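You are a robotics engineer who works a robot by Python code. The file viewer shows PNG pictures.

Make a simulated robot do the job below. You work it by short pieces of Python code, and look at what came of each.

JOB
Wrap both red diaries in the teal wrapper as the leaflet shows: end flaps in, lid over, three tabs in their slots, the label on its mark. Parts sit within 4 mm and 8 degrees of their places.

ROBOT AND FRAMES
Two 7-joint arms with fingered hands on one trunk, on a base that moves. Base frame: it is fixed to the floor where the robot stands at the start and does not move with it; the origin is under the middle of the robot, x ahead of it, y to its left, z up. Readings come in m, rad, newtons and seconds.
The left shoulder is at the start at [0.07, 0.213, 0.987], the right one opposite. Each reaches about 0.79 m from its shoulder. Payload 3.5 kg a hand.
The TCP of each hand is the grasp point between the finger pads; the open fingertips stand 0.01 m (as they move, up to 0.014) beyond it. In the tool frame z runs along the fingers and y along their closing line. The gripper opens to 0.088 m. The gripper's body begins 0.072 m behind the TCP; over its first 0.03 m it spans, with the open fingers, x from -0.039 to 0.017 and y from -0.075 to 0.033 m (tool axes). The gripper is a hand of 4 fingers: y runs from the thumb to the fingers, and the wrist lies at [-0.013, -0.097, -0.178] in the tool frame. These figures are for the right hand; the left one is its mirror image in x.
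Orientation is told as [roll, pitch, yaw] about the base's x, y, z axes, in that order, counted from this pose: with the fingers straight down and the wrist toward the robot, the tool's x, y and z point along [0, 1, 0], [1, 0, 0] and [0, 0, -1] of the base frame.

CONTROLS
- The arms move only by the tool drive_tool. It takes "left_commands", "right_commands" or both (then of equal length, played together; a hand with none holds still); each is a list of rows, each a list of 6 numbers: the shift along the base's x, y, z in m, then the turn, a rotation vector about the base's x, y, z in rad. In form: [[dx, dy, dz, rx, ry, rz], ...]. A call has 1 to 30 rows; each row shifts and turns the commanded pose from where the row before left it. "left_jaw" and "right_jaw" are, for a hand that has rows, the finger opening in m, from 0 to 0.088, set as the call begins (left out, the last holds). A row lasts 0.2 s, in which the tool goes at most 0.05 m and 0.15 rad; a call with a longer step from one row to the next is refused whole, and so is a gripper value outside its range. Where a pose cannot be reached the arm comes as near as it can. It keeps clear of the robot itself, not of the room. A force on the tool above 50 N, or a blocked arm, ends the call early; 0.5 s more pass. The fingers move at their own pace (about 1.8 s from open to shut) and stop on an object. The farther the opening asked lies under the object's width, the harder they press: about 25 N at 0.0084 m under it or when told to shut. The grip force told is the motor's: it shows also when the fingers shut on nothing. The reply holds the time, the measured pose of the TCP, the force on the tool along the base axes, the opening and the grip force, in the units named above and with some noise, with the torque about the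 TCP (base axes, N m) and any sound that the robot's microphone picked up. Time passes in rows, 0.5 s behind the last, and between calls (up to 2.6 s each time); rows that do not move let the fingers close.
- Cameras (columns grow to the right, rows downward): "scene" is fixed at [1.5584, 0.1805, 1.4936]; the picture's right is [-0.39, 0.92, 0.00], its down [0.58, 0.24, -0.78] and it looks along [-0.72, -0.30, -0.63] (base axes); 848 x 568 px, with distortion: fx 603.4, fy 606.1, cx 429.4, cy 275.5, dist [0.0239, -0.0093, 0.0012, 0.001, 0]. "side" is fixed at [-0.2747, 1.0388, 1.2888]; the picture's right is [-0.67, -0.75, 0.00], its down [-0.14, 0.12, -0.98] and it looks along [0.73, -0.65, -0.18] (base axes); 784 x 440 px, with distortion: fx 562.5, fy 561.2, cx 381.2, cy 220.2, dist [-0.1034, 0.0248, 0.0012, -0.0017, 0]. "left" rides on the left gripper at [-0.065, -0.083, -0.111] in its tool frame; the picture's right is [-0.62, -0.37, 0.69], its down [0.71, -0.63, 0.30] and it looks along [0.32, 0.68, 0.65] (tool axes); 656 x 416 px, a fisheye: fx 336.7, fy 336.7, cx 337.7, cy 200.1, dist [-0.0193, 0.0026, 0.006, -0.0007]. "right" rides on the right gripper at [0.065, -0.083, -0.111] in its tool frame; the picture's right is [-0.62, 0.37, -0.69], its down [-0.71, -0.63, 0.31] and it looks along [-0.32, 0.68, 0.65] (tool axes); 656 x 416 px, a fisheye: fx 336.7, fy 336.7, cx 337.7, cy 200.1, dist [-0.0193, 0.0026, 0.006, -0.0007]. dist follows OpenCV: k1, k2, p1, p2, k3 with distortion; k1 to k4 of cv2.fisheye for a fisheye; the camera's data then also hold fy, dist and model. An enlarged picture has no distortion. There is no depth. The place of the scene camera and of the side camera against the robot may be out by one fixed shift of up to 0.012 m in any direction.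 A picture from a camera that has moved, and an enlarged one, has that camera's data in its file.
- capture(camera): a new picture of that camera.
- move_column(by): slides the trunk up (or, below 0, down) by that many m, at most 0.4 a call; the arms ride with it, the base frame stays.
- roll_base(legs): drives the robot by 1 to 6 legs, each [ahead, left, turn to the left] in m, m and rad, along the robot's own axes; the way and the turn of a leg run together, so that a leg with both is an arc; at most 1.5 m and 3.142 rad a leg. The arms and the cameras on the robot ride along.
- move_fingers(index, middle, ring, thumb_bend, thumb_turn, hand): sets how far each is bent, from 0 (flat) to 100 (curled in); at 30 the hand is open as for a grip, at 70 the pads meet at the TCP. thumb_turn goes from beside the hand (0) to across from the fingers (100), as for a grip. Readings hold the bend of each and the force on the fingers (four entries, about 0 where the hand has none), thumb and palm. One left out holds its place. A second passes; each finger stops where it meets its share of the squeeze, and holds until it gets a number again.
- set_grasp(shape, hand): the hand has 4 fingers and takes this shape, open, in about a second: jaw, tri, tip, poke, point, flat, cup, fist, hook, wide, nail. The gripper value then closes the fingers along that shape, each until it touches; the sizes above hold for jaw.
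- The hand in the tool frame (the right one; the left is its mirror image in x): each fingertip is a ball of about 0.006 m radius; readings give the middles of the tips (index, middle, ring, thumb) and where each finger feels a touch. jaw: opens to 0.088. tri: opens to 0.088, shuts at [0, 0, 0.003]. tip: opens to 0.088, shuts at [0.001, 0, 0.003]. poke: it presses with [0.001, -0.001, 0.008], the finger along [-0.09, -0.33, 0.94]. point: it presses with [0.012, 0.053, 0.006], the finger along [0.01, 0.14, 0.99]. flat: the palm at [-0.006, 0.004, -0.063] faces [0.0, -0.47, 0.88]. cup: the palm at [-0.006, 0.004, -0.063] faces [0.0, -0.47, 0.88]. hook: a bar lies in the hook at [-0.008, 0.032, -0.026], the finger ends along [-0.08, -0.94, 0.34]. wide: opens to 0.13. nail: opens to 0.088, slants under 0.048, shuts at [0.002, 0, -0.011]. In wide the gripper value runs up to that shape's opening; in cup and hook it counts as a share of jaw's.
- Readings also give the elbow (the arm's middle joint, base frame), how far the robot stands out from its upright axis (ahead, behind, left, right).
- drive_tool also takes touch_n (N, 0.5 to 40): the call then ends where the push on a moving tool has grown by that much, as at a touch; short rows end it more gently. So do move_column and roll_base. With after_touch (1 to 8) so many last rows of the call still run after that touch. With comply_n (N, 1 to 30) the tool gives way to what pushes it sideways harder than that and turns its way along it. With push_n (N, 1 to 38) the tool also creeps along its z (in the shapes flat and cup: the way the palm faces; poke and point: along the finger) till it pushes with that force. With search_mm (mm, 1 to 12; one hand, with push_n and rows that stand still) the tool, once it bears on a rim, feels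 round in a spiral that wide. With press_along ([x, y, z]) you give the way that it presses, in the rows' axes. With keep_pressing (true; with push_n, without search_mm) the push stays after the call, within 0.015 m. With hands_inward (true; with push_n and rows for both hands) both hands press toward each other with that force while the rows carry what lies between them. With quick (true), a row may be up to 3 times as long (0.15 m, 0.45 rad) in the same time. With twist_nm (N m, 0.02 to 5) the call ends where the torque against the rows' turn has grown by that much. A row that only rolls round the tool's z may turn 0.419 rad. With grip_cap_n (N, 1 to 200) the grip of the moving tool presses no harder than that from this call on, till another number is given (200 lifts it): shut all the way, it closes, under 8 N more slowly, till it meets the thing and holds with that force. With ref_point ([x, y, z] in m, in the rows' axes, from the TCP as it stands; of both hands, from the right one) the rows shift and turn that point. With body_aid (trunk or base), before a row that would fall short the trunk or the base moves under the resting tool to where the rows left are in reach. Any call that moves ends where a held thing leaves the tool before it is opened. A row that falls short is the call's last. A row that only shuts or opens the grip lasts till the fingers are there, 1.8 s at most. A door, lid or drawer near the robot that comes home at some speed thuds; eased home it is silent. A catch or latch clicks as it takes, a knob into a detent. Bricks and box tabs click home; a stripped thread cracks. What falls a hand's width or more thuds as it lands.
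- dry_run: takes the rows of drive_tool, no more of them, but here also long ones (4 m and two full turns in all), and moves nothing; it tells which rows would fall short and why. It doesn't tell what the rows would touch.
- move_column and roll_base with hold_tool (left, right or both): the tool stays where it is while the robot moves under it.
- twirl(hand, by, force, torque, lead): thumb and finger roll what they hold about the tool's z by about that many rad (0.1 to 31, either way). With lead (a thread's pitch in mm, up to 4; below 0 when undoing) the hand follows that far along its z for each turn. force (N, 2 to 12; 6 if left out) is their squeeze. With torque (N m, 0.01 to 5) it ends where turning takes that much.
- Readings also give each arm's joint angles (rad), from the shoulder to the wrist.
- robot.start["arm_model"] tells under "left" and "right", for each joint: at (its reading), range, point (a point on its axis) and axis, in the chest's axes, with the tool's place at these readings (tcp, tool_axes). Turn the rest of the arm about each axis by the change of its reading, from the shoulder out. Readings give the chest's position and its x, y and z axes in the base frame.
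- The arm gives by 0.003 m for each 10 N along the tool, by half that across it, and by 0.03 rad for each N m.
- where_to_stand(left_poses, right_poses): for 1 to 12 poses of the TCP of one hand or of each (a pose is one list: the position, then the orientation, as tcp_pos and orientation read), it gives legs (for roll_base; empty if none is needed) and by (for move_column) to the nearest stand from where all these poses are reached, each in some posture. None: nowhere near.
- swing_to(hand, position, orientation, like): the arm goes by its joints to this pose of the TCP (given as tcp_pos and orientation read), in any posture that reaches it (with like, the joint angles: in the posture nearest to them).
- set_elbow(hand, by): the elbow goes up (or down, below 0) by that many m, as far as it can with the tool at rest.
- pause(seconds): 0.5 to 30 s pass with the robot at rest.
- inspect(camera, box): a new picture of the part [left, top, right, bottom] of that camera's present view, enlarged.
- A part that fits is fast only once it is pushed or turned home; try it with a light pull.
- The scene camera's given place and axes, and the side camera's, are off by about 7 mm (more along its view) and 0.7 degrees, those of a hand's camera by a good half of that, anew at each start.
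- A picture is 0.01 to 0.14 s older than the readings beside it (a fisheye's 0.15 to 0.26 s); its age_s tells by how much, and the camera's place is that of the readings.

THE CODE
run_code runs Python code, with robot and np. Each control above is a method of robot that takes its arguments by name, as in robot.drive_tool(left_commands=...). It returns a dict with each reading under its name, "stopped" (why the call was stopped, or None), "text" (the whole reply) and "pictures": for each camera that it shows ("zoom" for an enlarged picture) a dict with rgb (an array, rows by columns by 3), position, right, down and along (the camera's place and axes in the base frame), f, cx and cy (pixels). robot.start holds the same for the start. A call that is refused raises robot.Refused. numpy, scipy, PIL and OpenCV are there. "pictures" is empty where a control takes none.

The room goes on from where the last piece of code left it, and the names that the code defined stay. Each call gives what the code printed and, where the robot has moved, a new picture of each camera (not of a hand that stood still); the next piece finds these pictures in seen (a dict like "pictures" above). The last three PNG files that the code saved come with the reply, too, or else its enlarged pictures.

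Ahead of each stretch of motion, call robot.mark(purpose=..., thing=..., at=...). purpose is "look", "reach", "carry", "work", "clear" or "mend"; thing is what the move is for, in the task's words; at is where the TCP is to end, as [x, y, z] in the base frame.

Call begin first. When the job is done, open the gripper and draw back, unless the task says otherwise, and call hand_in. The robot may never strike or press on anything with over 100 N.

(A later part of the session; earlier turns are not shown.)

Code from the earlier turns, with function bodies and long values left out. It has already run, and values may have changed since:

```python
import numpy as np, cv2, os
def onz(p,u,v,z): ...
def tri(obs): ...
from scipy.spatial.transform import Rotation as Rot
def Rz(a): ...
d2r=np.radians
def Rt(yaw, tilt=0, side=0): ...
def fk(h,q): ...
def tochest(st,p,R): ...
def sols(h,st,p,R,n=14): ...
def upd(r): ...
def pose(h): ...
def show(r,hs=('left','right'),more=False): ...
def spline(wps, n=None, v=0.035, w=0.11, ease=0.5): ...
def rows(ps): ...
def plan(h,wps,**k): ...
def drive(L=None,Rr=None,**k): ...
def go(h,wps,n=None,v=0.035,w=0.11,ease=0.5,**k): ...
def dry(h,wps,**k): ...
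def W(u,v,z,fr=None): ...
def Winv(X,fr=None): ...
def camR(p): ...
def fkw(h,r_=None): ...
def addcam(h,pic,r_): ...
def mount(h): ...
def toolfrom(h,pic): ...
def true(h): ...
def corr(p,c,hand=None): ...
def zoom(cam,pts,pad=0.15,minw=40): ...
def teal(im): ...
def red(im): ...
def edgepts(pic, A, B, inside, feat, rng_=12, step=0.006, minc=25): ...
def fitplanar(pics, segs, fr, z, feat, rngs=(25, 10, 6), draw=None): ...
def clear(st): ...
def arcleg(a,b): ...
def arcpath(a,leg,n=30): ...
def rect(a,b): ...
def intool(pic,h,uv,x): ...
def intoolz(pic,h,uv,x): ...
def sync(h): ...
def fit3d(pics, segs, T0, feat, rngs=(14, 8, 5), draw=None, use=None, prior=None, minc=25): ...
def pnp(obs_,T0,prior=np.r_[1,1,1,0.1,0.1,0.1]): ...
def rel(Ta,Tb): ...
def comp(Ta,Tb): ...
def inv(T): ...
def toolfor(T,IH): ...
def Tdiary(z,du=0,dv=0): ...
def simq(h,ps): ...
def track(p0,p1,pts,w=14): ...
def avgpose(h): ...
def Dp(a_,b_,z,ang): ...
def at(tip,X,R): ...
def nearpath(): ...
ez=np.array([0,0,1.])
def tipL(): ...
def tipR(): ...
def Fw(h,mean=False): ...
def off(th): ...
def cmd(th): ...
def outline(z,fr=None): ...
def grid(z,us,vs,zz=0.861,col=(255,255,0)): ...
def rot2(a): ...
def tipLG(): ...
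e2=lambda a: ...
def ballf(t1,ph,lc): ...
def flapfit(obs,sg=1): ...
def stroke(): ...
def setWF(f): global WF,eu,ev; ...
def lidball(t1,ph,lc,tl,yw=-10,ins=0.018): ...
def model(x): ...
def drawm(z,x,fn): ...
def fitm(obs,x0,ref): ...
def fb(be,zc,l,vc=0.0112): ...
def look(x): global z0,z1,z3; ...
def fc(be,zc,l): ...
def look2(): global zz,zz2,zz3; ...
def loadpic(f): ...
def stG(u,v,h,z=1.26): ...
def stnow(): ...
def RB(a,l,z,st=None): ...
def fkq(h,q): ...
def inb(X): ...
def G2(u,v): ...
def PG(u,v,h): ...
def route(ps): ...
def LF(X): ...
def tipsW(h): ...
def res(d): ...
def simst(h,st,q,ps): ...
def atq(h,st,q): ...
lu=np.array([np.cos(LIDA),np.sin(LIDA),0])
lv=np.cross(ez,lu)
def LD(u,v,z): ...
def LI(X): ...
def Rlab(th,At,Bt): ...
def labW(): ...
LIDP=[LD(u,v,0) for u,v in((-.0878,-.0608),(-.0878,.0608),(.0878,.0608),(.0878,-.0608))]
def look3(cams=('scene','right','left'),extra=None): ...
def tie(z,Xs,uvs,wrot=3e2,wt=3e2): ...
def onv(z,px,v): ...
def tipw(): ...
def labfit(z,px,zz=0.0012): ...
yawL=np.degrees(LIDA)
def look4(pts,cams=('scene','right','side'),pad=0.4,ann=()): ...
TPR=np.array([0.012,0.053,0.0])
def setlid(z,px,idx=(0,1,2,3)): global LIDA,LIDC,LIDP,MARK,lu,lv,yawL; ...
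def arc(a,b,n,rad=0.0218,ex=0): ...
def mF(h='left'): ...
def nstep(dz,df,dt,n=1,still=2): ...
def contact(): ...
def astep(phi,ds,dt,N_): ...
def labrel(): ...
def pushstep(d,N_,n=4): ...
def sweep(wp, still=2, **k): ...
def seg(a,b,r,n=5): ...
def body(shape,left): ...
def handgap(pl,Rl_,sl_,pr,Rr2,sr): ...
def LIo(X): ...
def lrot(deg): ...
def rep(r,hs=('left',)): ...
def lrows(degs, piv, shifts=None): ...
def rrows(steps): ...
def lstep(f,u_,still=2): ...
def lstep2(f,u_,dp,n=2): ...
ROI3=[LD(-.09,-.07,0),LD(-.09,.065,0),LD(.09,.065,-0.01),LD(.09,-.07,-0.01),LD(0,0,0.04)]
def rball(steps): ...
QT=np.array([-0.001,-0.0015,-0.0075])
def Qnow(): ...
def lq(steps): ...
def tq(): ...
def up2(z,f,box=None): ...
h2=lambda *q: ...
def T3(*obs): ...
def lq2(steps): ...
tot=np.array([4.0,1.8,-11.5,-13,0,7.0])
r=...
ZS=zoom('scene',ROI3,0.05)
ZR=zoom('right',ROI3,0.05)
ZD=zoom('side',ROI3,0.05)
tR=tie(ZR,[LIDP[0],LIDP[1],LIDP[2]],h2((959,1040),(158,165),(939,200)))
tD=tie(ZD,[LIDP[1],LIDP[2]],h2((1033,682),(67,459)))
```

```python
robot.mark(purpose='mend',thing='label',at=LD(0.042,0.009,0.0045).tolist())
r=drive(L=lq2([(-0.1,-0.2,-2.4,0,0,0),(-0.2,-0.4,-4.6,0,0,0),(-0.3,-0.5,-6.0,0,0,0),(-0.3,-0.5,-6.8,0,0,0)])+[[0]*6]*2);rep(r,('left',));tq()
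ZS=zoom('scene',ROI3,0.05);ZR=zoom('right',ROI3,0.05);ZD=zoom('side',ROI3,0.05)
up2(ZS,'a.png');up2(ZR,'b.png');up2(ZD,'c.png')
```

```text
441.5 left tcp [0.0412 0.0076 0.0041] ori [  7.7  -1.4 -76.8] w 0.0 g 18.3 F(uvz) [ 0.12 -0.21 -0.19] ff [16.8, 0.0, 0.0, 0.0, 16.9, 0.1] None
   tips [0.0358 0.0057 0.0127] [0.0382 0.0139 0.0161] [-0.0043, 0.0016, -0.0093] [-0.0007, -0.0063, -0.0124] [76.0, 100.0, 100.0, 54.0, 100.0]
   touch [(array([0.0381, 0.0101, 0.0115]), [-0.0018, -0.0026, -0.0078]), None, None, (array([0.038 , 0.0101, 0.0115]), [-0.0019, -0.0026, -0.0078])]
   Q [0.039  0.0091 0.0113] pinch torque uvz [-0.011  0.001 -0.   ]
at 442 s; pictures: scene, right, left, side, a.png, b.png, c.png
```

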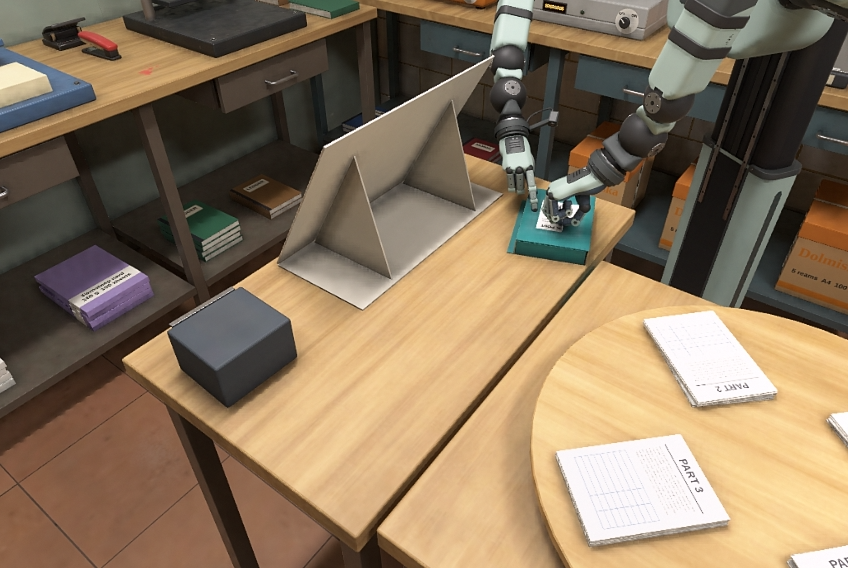

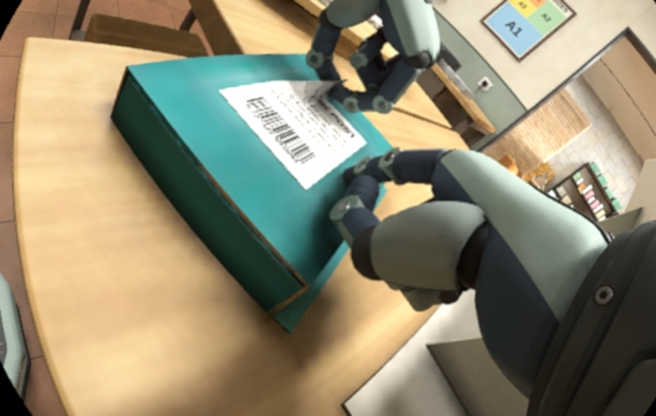

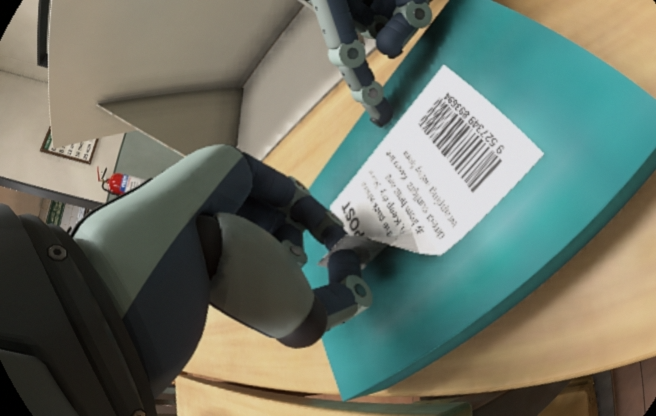

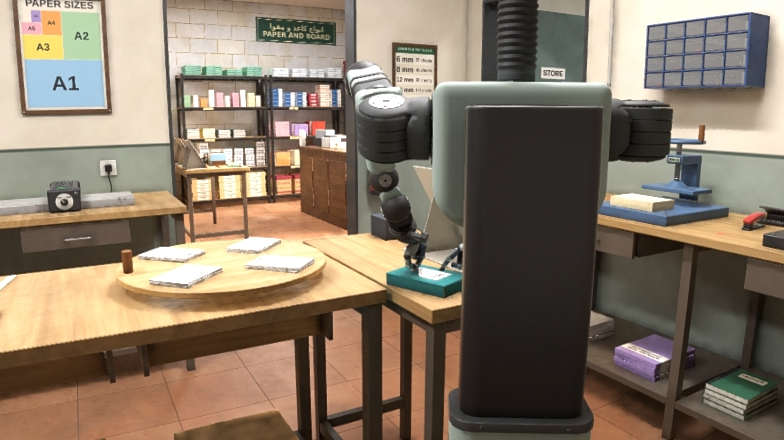

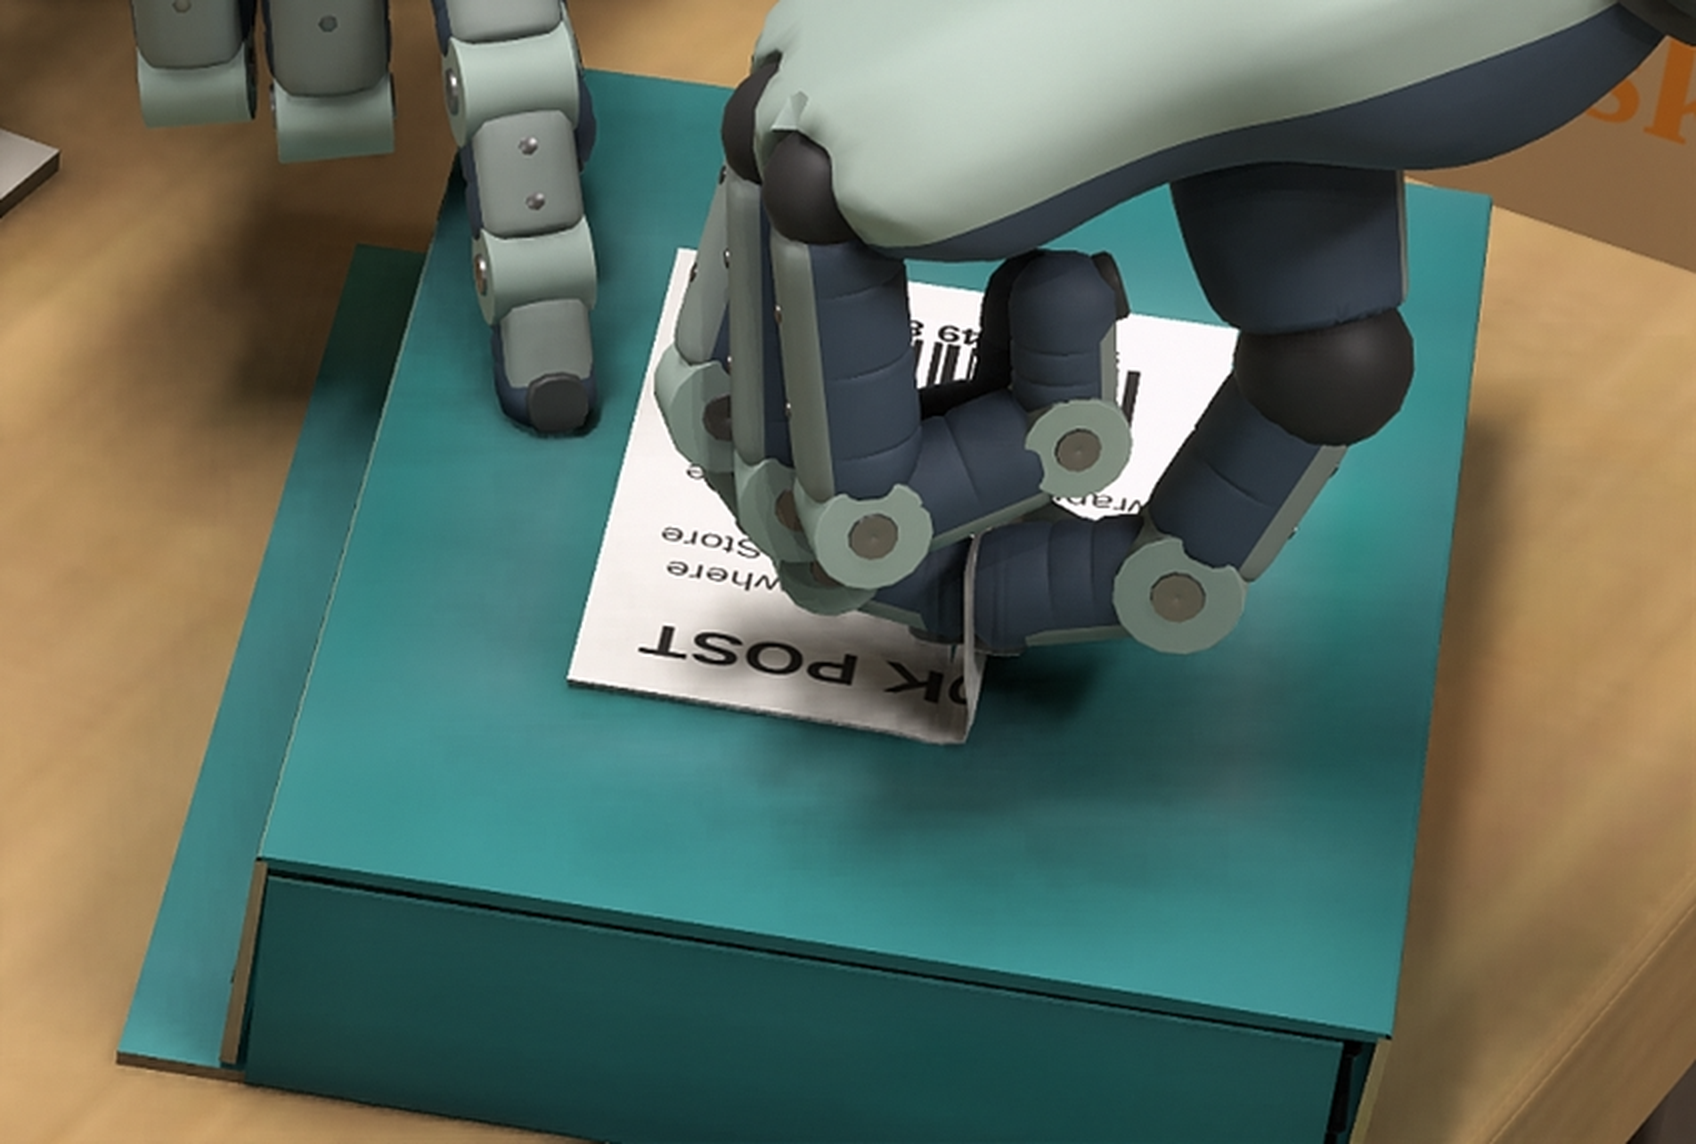

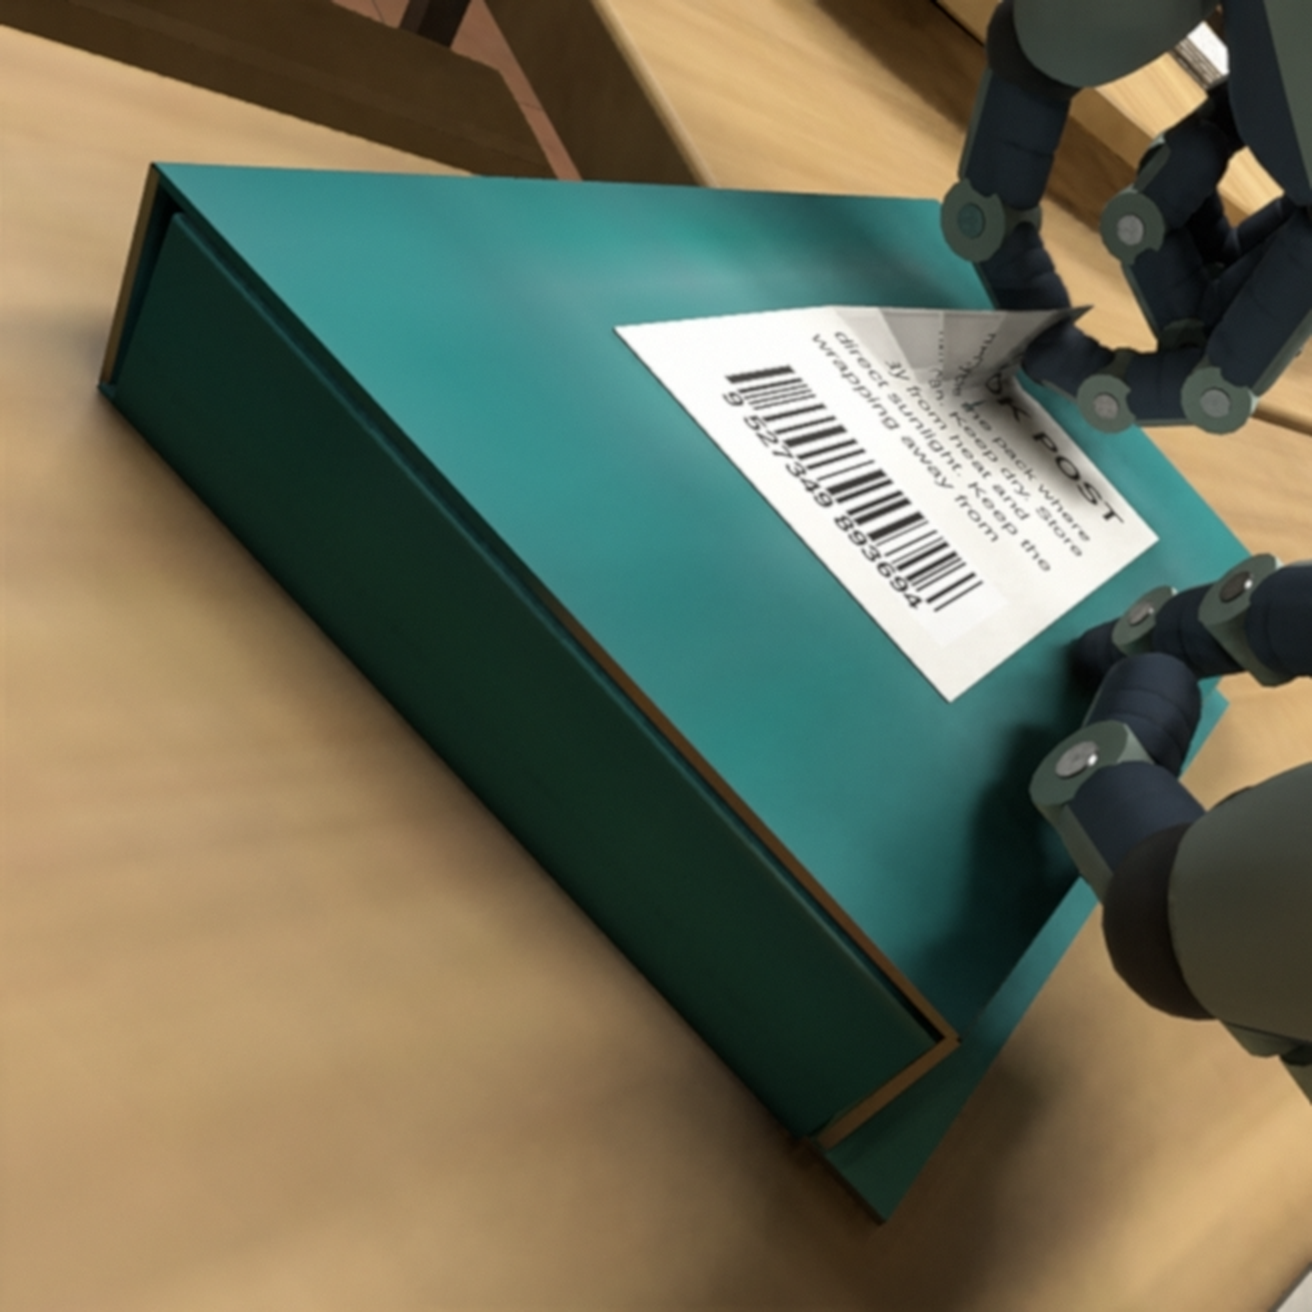

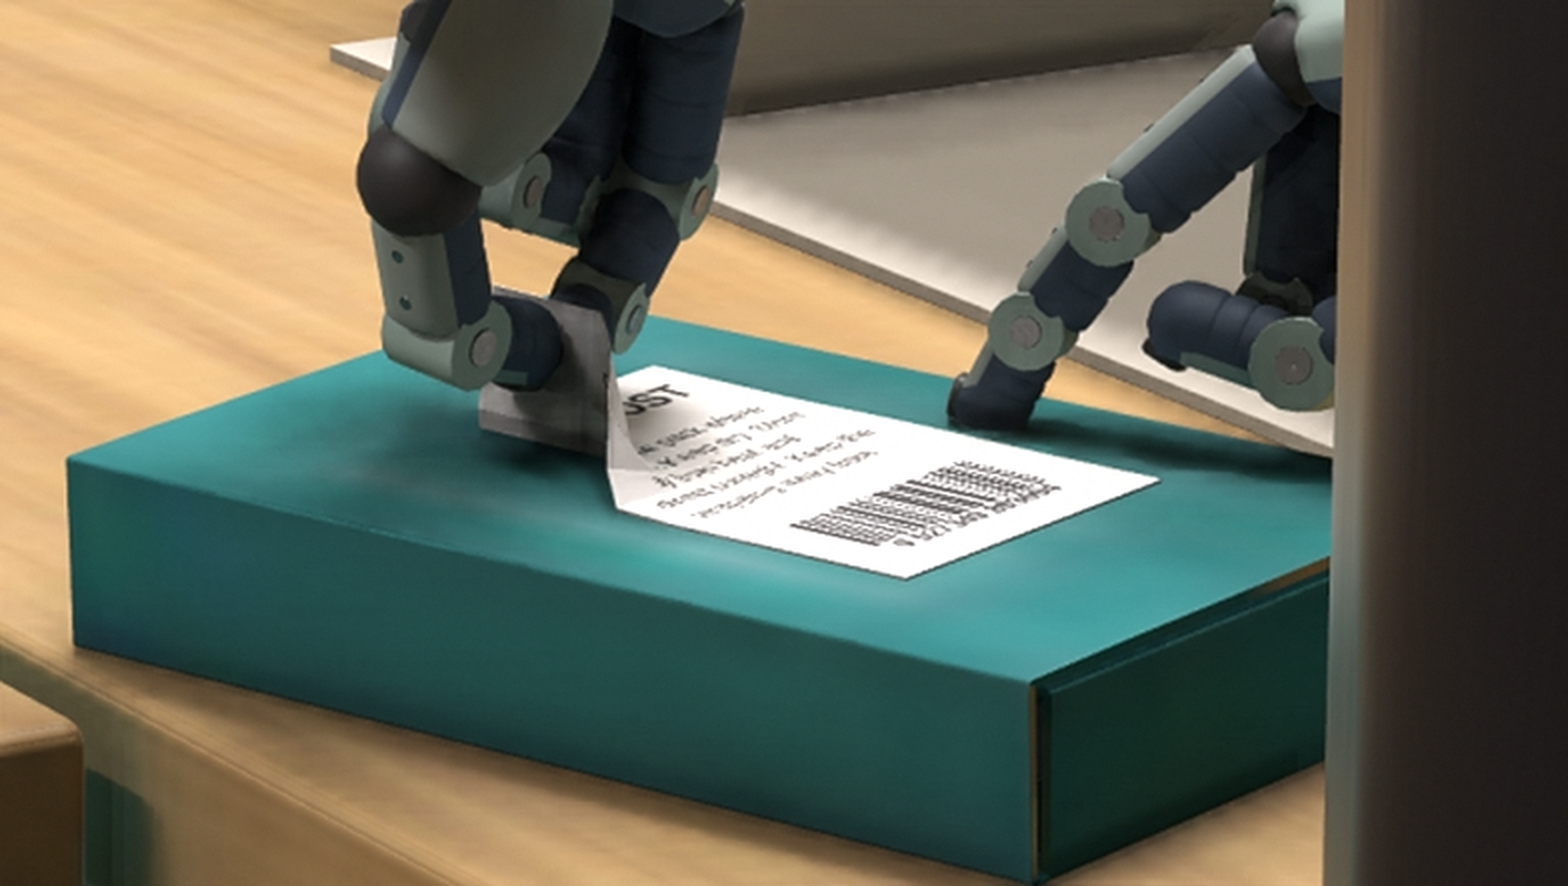

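```python
tR=tie(ZR,[LIDP[0],LIDP[1],LIDP[2]],h2((958,1040),(153,163),(937,199)))
tD=tie(ZD,[LIDP[1],LIDP[2]],h2((1033,682),(67,459)))
print('far-v',T3((ZS,(568,678)),(tR,(1159,538)),(tD,(653,366))),LI(onz(ZS,*h2((568,678))[0],0.8932)).round(4))
print('near-v',T3((ZS,(678,248)),(tR,(950,701)),(tD,(1160,480))),LI(onz(ZS,*h2((678,248))[0],0.8932)).round(4))
print('near+v',T3((tR,(614,327)),(tD,(905,578))))
print('fold',T3((ZS,(966,741)),(tD,(481,430))))
pl,Rl0=avgpose('left')
RRq=Rt(yawL+10,12,5)
for b in((-0.031,0.0),(0.0,0.0),(0.0,-0.005),(0,-0.021),(0.031,-0.021),(0,0.021)):print(b,handgap(pl,Rl0,'nail',*at(TPR,LD(*b,0.004),RRq),'point'))
print(robot.dry_run(right_commands=[[0,0,0.0001,0,0,0]])['text'],tipsW('right')[0])
```

```text
tie [-0.0017 -0.0005  0.0016  0.002   0.0064  0.0004] [ 0.   0.2  0.1 -0.2 -0.3  0.1]
tie [ 0.0019 -0.0003 -0.0003  0.001  -0.0019 -0.0009] [-0.4 -0.   0.4  0. ]
far-v (array([ 0.0469, -0.0326,  0.0019]), [0.0001, 0.0, 0.0001]) [ 0.0455 -0.0327  0.001 ]
near-v (array([-0.0477, -0.0321,  0.0012]), [0.0002, 0.0001, 0.0002]) [-0.0483 -0.0323  0.001 ]
near+v (array([-0.0474,  0.034 ,  0.0011]), [0.0001, 0.0001])
fold (array([0.0468, 0.0116, 0.0013]), [0.0001, 0.0001])
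(-0.031, 0.0) (np.float64(0.059), [-0.002, 0.018, -0.01], [0.012, 0.053, 0.0], np.float64(0.061), [-0.005, 0.018, -0.062], [0.011, 0.044, -0.028])
(0.0, 0.0) (np.float64(0.029), [-0.002, 0.018, -0.01], [0.012, 0.053, 0.0], np.float64(0.034), [-0.005, 0.018, -0.062], [0.011, 0.044, -0.028])
(0.0, -0.005) (np.float64(0.028), [-0.002, 0.018, -0.01], [0.012, 0.053, 0.0], np.float64(0.034), [-0.007, 0.028, -0.046], [0.011, 0.044, -0.028])
(0, -0.021) (np.float64(0.029), [-0.002, 0.023, -0.015], [0.012, 0.053, 0.0], np.float64(0.034), [-0.007, 0.028, -0.046], [0.011, 0.044, -0.028])
(0.031, -0.021) (np.float64(0.003), [-0.003, 0.028, -0.02], [0.012, 0.048, -0.014], np.float64(0.009), [-0.007, 0.028, -0.046], [0.011, 0.044, -0.028])
(0, 0.021) (np.float64(0.025), [-0.001, -0.018, -0.011], [0.012, 0.053, 0.0], np.float64(0.035), [-0.003, -0.036, -0.055], [0.011, 0.044, -0.028])
every row is in reach
right fingertips at the last pose, as now bent (base frame): [[0.641, -0.003, 0.875], [0.587, -0.049, 0.909], [0.589, -0.063, 0.911], [0.612, -0.013, 0.894]] [ 0.64604355 -0.00167459  0.89497255]
at 442 s; pictures: scene, side
```

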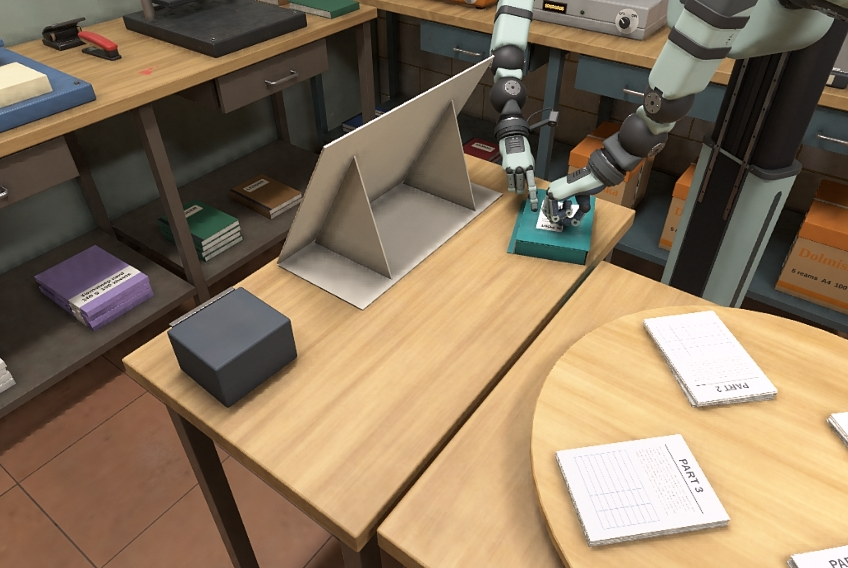

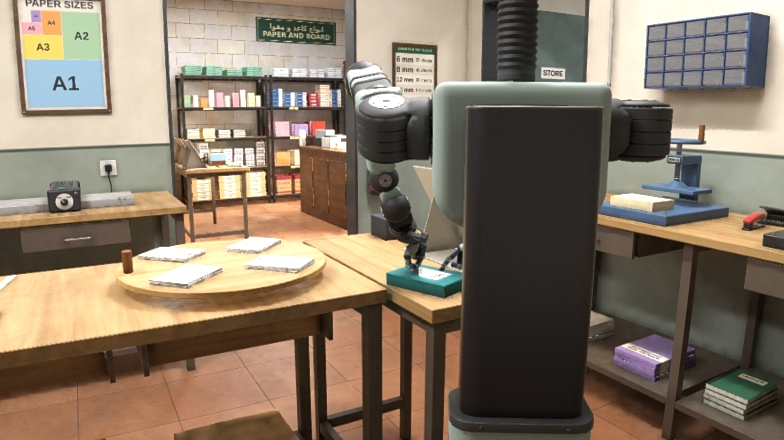

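```python
robot.mark(purpose='work',thing='label',at=pose('left')[0].tolist())
r=drive(L=[[0,0,-0.001,0,0,0]]+[[0]*6]*3,push_n=5,press_along=[0,0,-1]);rep(r)
pr,Rr0=avgpose('right')
RRq=Rt(yawL+8,10,4)
p0=at(TPR,LD(-0.009,-0.0438,0.0045),Rr0)[0]
wp=[at(TPR,LD(-0.008,-0.041,0.012),Rr0),at(TPR,LD(-0.004,-0.018,0.016),RRq),at(TPR,LD(-0.002,-0.002,0.012),RRq),at(TPR,LD(-0.002,-0.001,0.008),RRq)]
psR=spline([(p0,Rr0)]+wp,v=0.014,w=0.08,ease=0.2)
un=(0.0042*lu+0.0006*lv+0.0215*ez)/3
Rw=[list(un)+[0,0,0]]*3+rows(psR)
print(robot.dry_run(right_commands=Rw)['text'],LD(-0.002,-0.001,0.008))
robot.mark(purpose='work',thing='label',at=psR[-1][0].tolist())
r=drive(Rr=Rw);rep(r,('left','right'))
ZS=zoom('scene',ROI3,0.05);ZD=zoom('side',ROI3,0.05)
up2(ZS,'a.png');up2(ZD,'c.png')
```

```text
442.7 left tcp [0.0418 0.0075 0.0038] ori [  7.8  -1.4 -76.9] w 0.0 g 17.5 F(uvz) [0.55 0.39 5.15] ff [17.7, 0.1, 0.0, 0.0, 19.1, 0.0] None
   tips [0.0365 0.0056 0.0124] [0.0388 0.0139 0.0158] [-0.0043, 0.0016, -0.0093] [-0.0007, -0.0063, -0.0124] [76.0, 100.0, 100.0, 53.0, 100.0]
   touch [(array([0.0388, 0.0083, 0.0113]), [-0.0019, -0.0009, -0.0079]), None, None, (array([0.0385, 0.0089, 0.012 ]), [-0.002, -0.0015, -0.0086])]
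every row is in reach
right fingertips at the last pose, as now bent (base frame): [[0.645, 0.041, 0.9], [0.591, 0.002, 0.94], [0.592, -0.011, 0.944], [0.617, 0.035, 0.92]] [0.64766281 0.04107239 0.9002    ]
444.8 left tcp [0.0418 0.0073 0.0034] ori [  7.7  -1.3 -76.8] w 0.0 g 18.2 F(uvz) [-1.45  2.01  7.  ] ff [17.6, 0.0, 0.1, 0.0, 19.8, 0.0] None
   tips [0.0365 0.0054 0.012 ] [0.0389 0.0136 0.0154] [-0.0043, 0.0016, -0.0093] [-0.0007, -0.0063, -0.0124] [76.0, 100.0, 100.0, 53.0, 100.0]
   touch [(array([0.0382, 0.0093, 0.0112]), [-0.0023, -0.0022, -0.0083]), None, None, (array([0.0386, 0.0081, 0.0102]), [-0.0022, -0.001, -0.0072])]
444.8 right tcp [-0.0562 -0.0183  0.0028] ori [ 3.8 -6.4 15.5] w 0.0 g 0.1 F(uvz) [ 0.09 -0.82 -0.5 ] ff [0.1, 0.0, 0.0, 0.0, 0.0, 0.0] None
   tips [-0.0054 -0.0002  0.0087] [-0.0355 -0.0019  0.0301] [0.0109, 0.0532, 0.0008] [0.0149, 0.0257, -0.0236] [28.0, 100.0, 100.0, 99.0, 87.0]
at 445 s; pictures: scene, right, side, a.png, c.png
```

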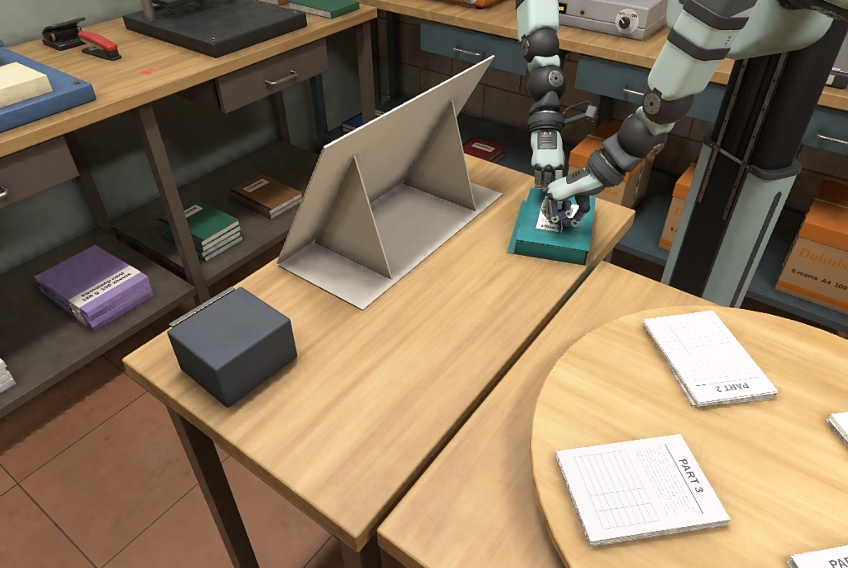

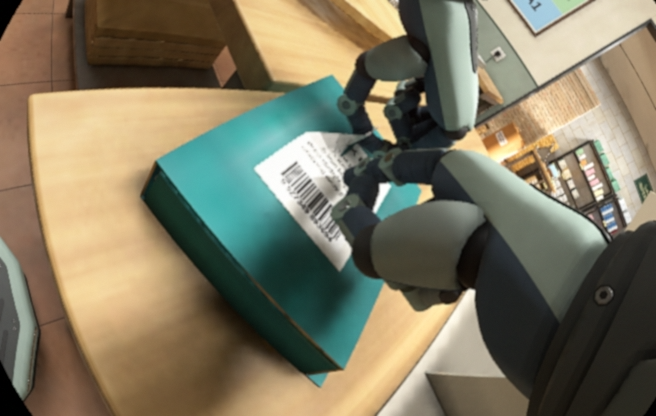

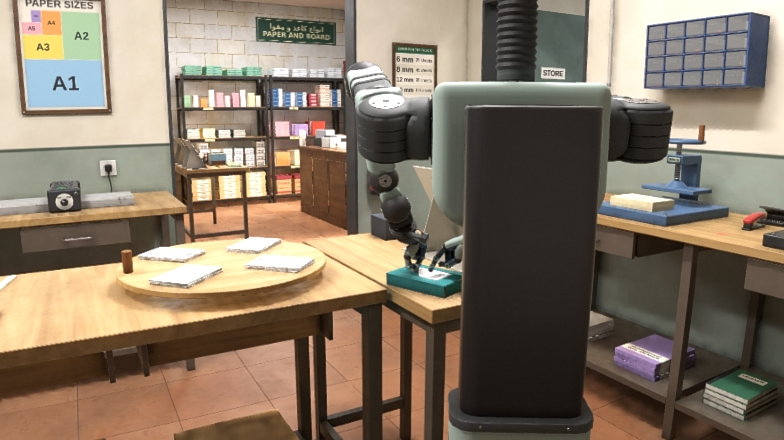

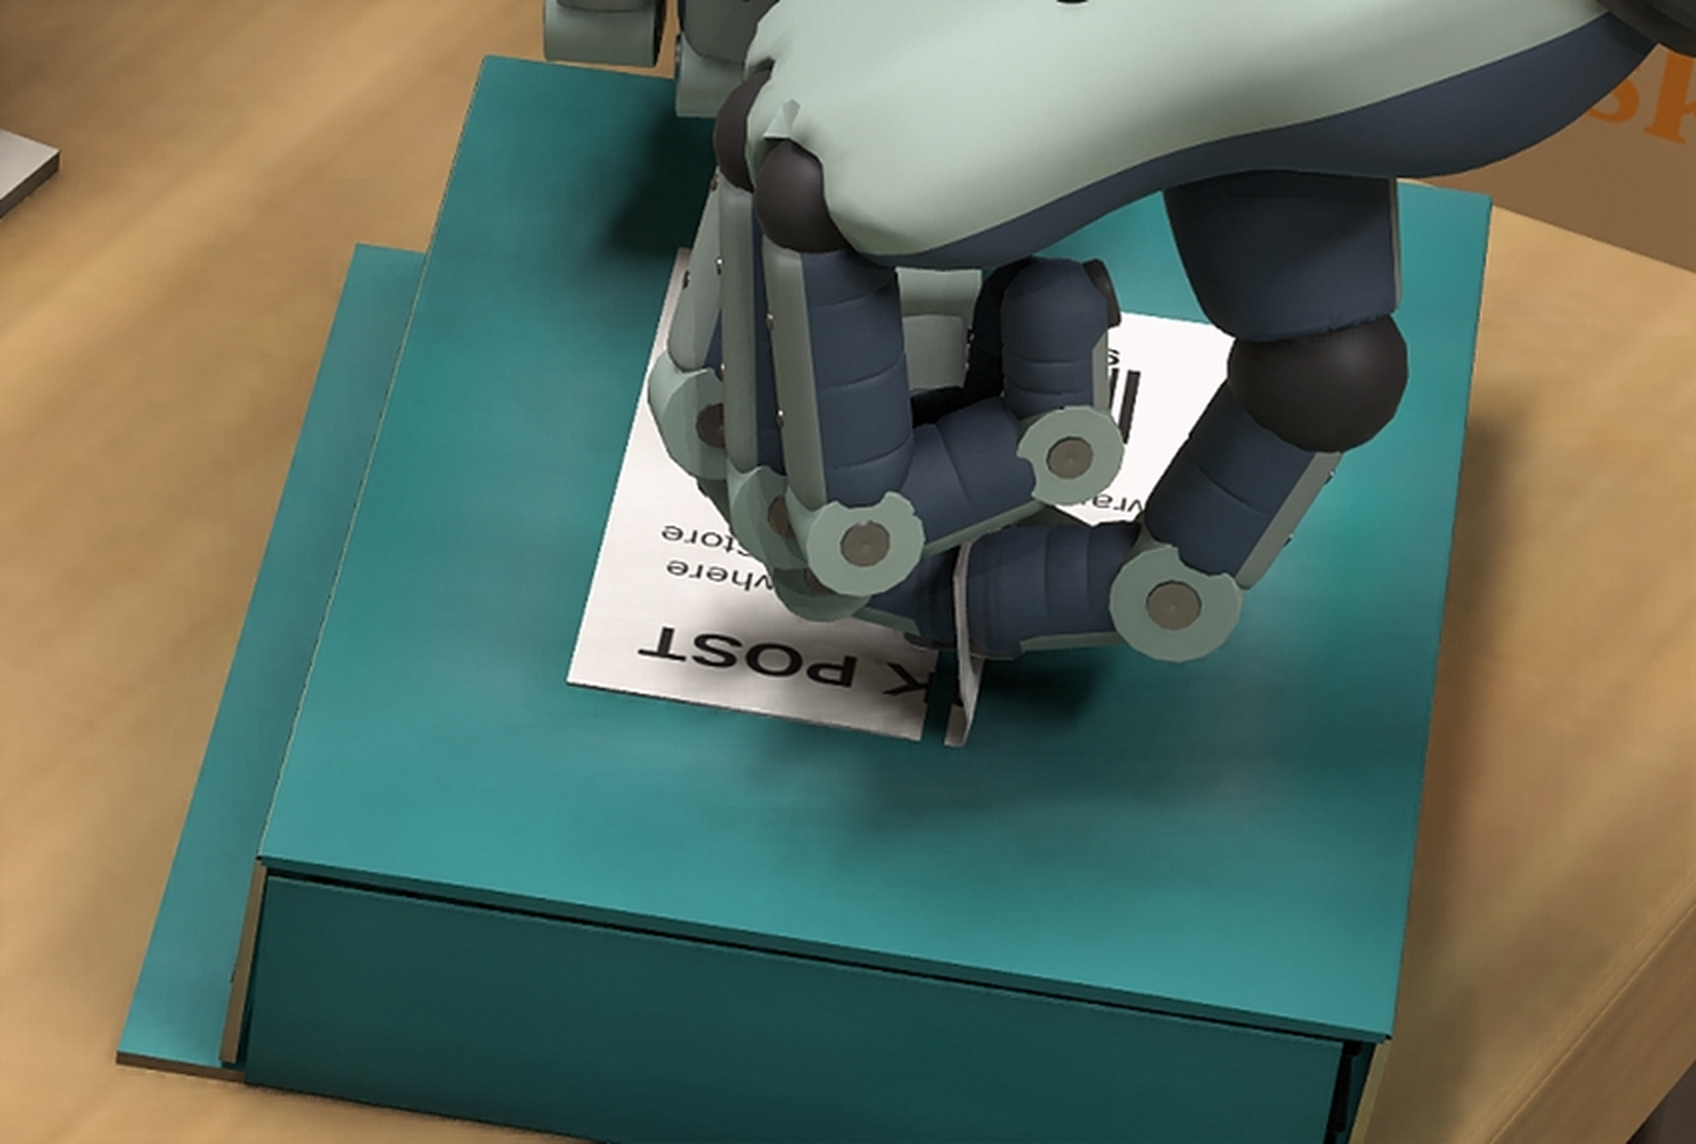

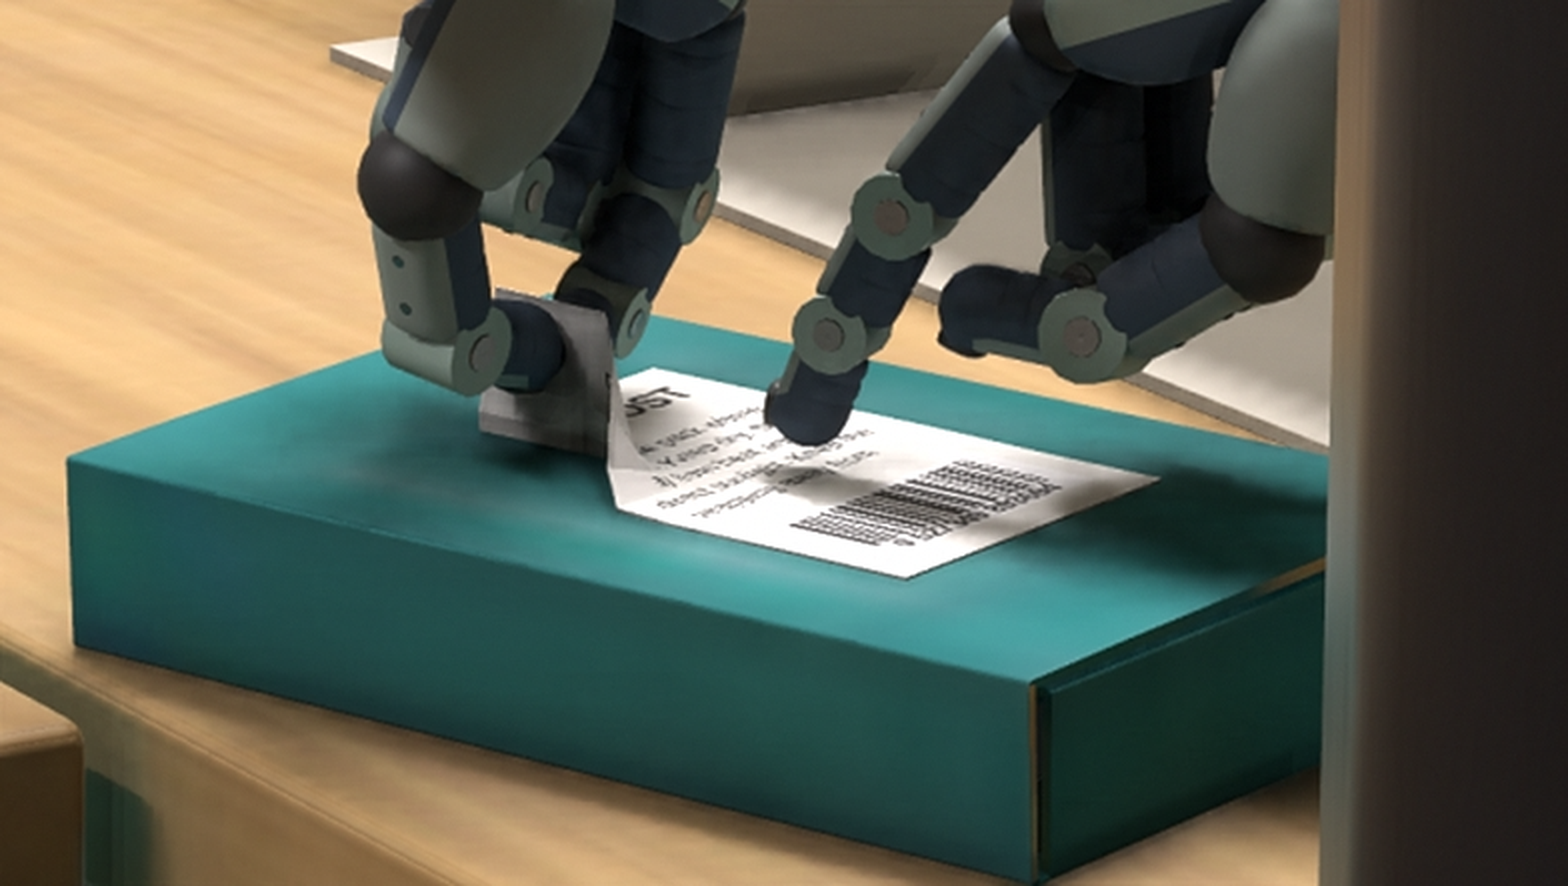

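```python
r=drive(Rr=[list(0.002*lu-0.002*ez)+[0,0,0],list(0.0005*lu-0.002*ez)+[0,0,0],list(-0.001*lu-0.002*ez)+[0,0,0]]+[[0]*6]*3,push_n=12,press_along=[0,0,-1]);rep(r,('left','right'))
pl,Rl0=avgpose('left')
RLn=Rt(yawL-90,0.5)
robot.mark(purpose='clear',thing='label',at=LD(0.035,0.020,0.004).tolist())
wp=[(pl+0.003*lv+0.0025*ez,Rl0),(LD(0.038,0.0165,0.0055),Rt(yawL-88,1,2)),(LD(0.035,0.021,0.005),RLn)]
ps=spline([(pl,Rl0)]+wp,n=6,ease=0.3)
r=drive(L=[[0,0,0.0015,0,0,0]]+rows(ps),left_jaw=0.034);rep(r,('left','right'))
ZS=zoom('scene',ROI3,0.05);ZD=zoom('side',ROI3,0.05)
up2(ZS,'a.png');up2(ZD,'c.png')
```

```text
446.5 left tcp [0.0415 0.0074 0.003 ] ori [  7.8  -1.3 -76.8] w 0.0 g 18.2 F(uvz) [0.92 1.51 5.52] ff [17.9, 0.0, 0.0, 0.0, 20.2, 0.1] None
   tips [0.0361 0.0055 0.0117] [0.0384 0.0137 0.015 ] [-0.0043, 0.0016, -0.0093] [-0.0007, -0.0063, -0.0124] [76.0, 100.0, 100.0, 53.0, 100.0]
   touch [(array([0.0383, 0.0091, 0.0102]), [-0.002, -0.0019, -0.0076]), None, None, (array([0.0378, 0.0103, 0.0094]), [-0.0024, -0.0031, -0.0069])]
446.5 right tcp [-0.0545 -0.0185 -0.0065] ori [ 4.1 -8.1 15.4] w 0.0 g 0.0 F(uvz) [-4.96 -1.42 11.68] ff [12.3, 0.1, 0.1, 0.0, 0.0, 0.0] None
   tips [-0.0025  0.0008  0.0026] [-0.0346 -0.0024  0.0215] [0.012, 0.0549, -0.0005] [0.0149, 0.0257, -0.0236] [27.0, 100.0, 100.0, 99.0, 87.0]
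   touch [(array([-0.0011, -0.0004,  0.    ]), [0.0105, 0.0557, 0.0021]), None, None, None]
448.4 left tcp [0.036  0.0219 0.0041] ori [ -0.2  -0.5 -82.5] w 0.0385 g 0.1 F(uvz) [-0.5   0.07 -0.4 ] ff [0.0, 0.0, 0.1, 0.0, 0.0, 0.1] None
   tips [ 0.0355 -0.0008  0.0152] [0.0352 0.0496 0.0163] [-0.0004, 0.0228, -0.0109] [-0.0009, -0.0276, -0.0124] [63.0, 93.0, 95.0, 38.0, 100.0]
448.4 right tcp [-0.0514 -0.0153 -0.007 ] ori [ 4.3 -7.8 15.5] w 0.0 g 0.1 F(uvz) [ 0.42  4.69 10.1 ] ff [10.7, 0.0, 0.0, 0.1, 0.0, 0.1] None
   tips [0.0008 0.0065 0.0036] [-0.0312  0.0007  0.0208] [0.0146, 0.0556, -0.0022] [0.0149, 0.0257, -0.0236] [26.0, 100.0, 100.0, 99.0, 87.0]
   touch [(array([ 0.0026,  0.0058, -0.001 ]), [0.0133, 0.0567, 0.0025]), None, None, None]
at 448 s; pictures: scene, right, left, side, a.png, c.png
```

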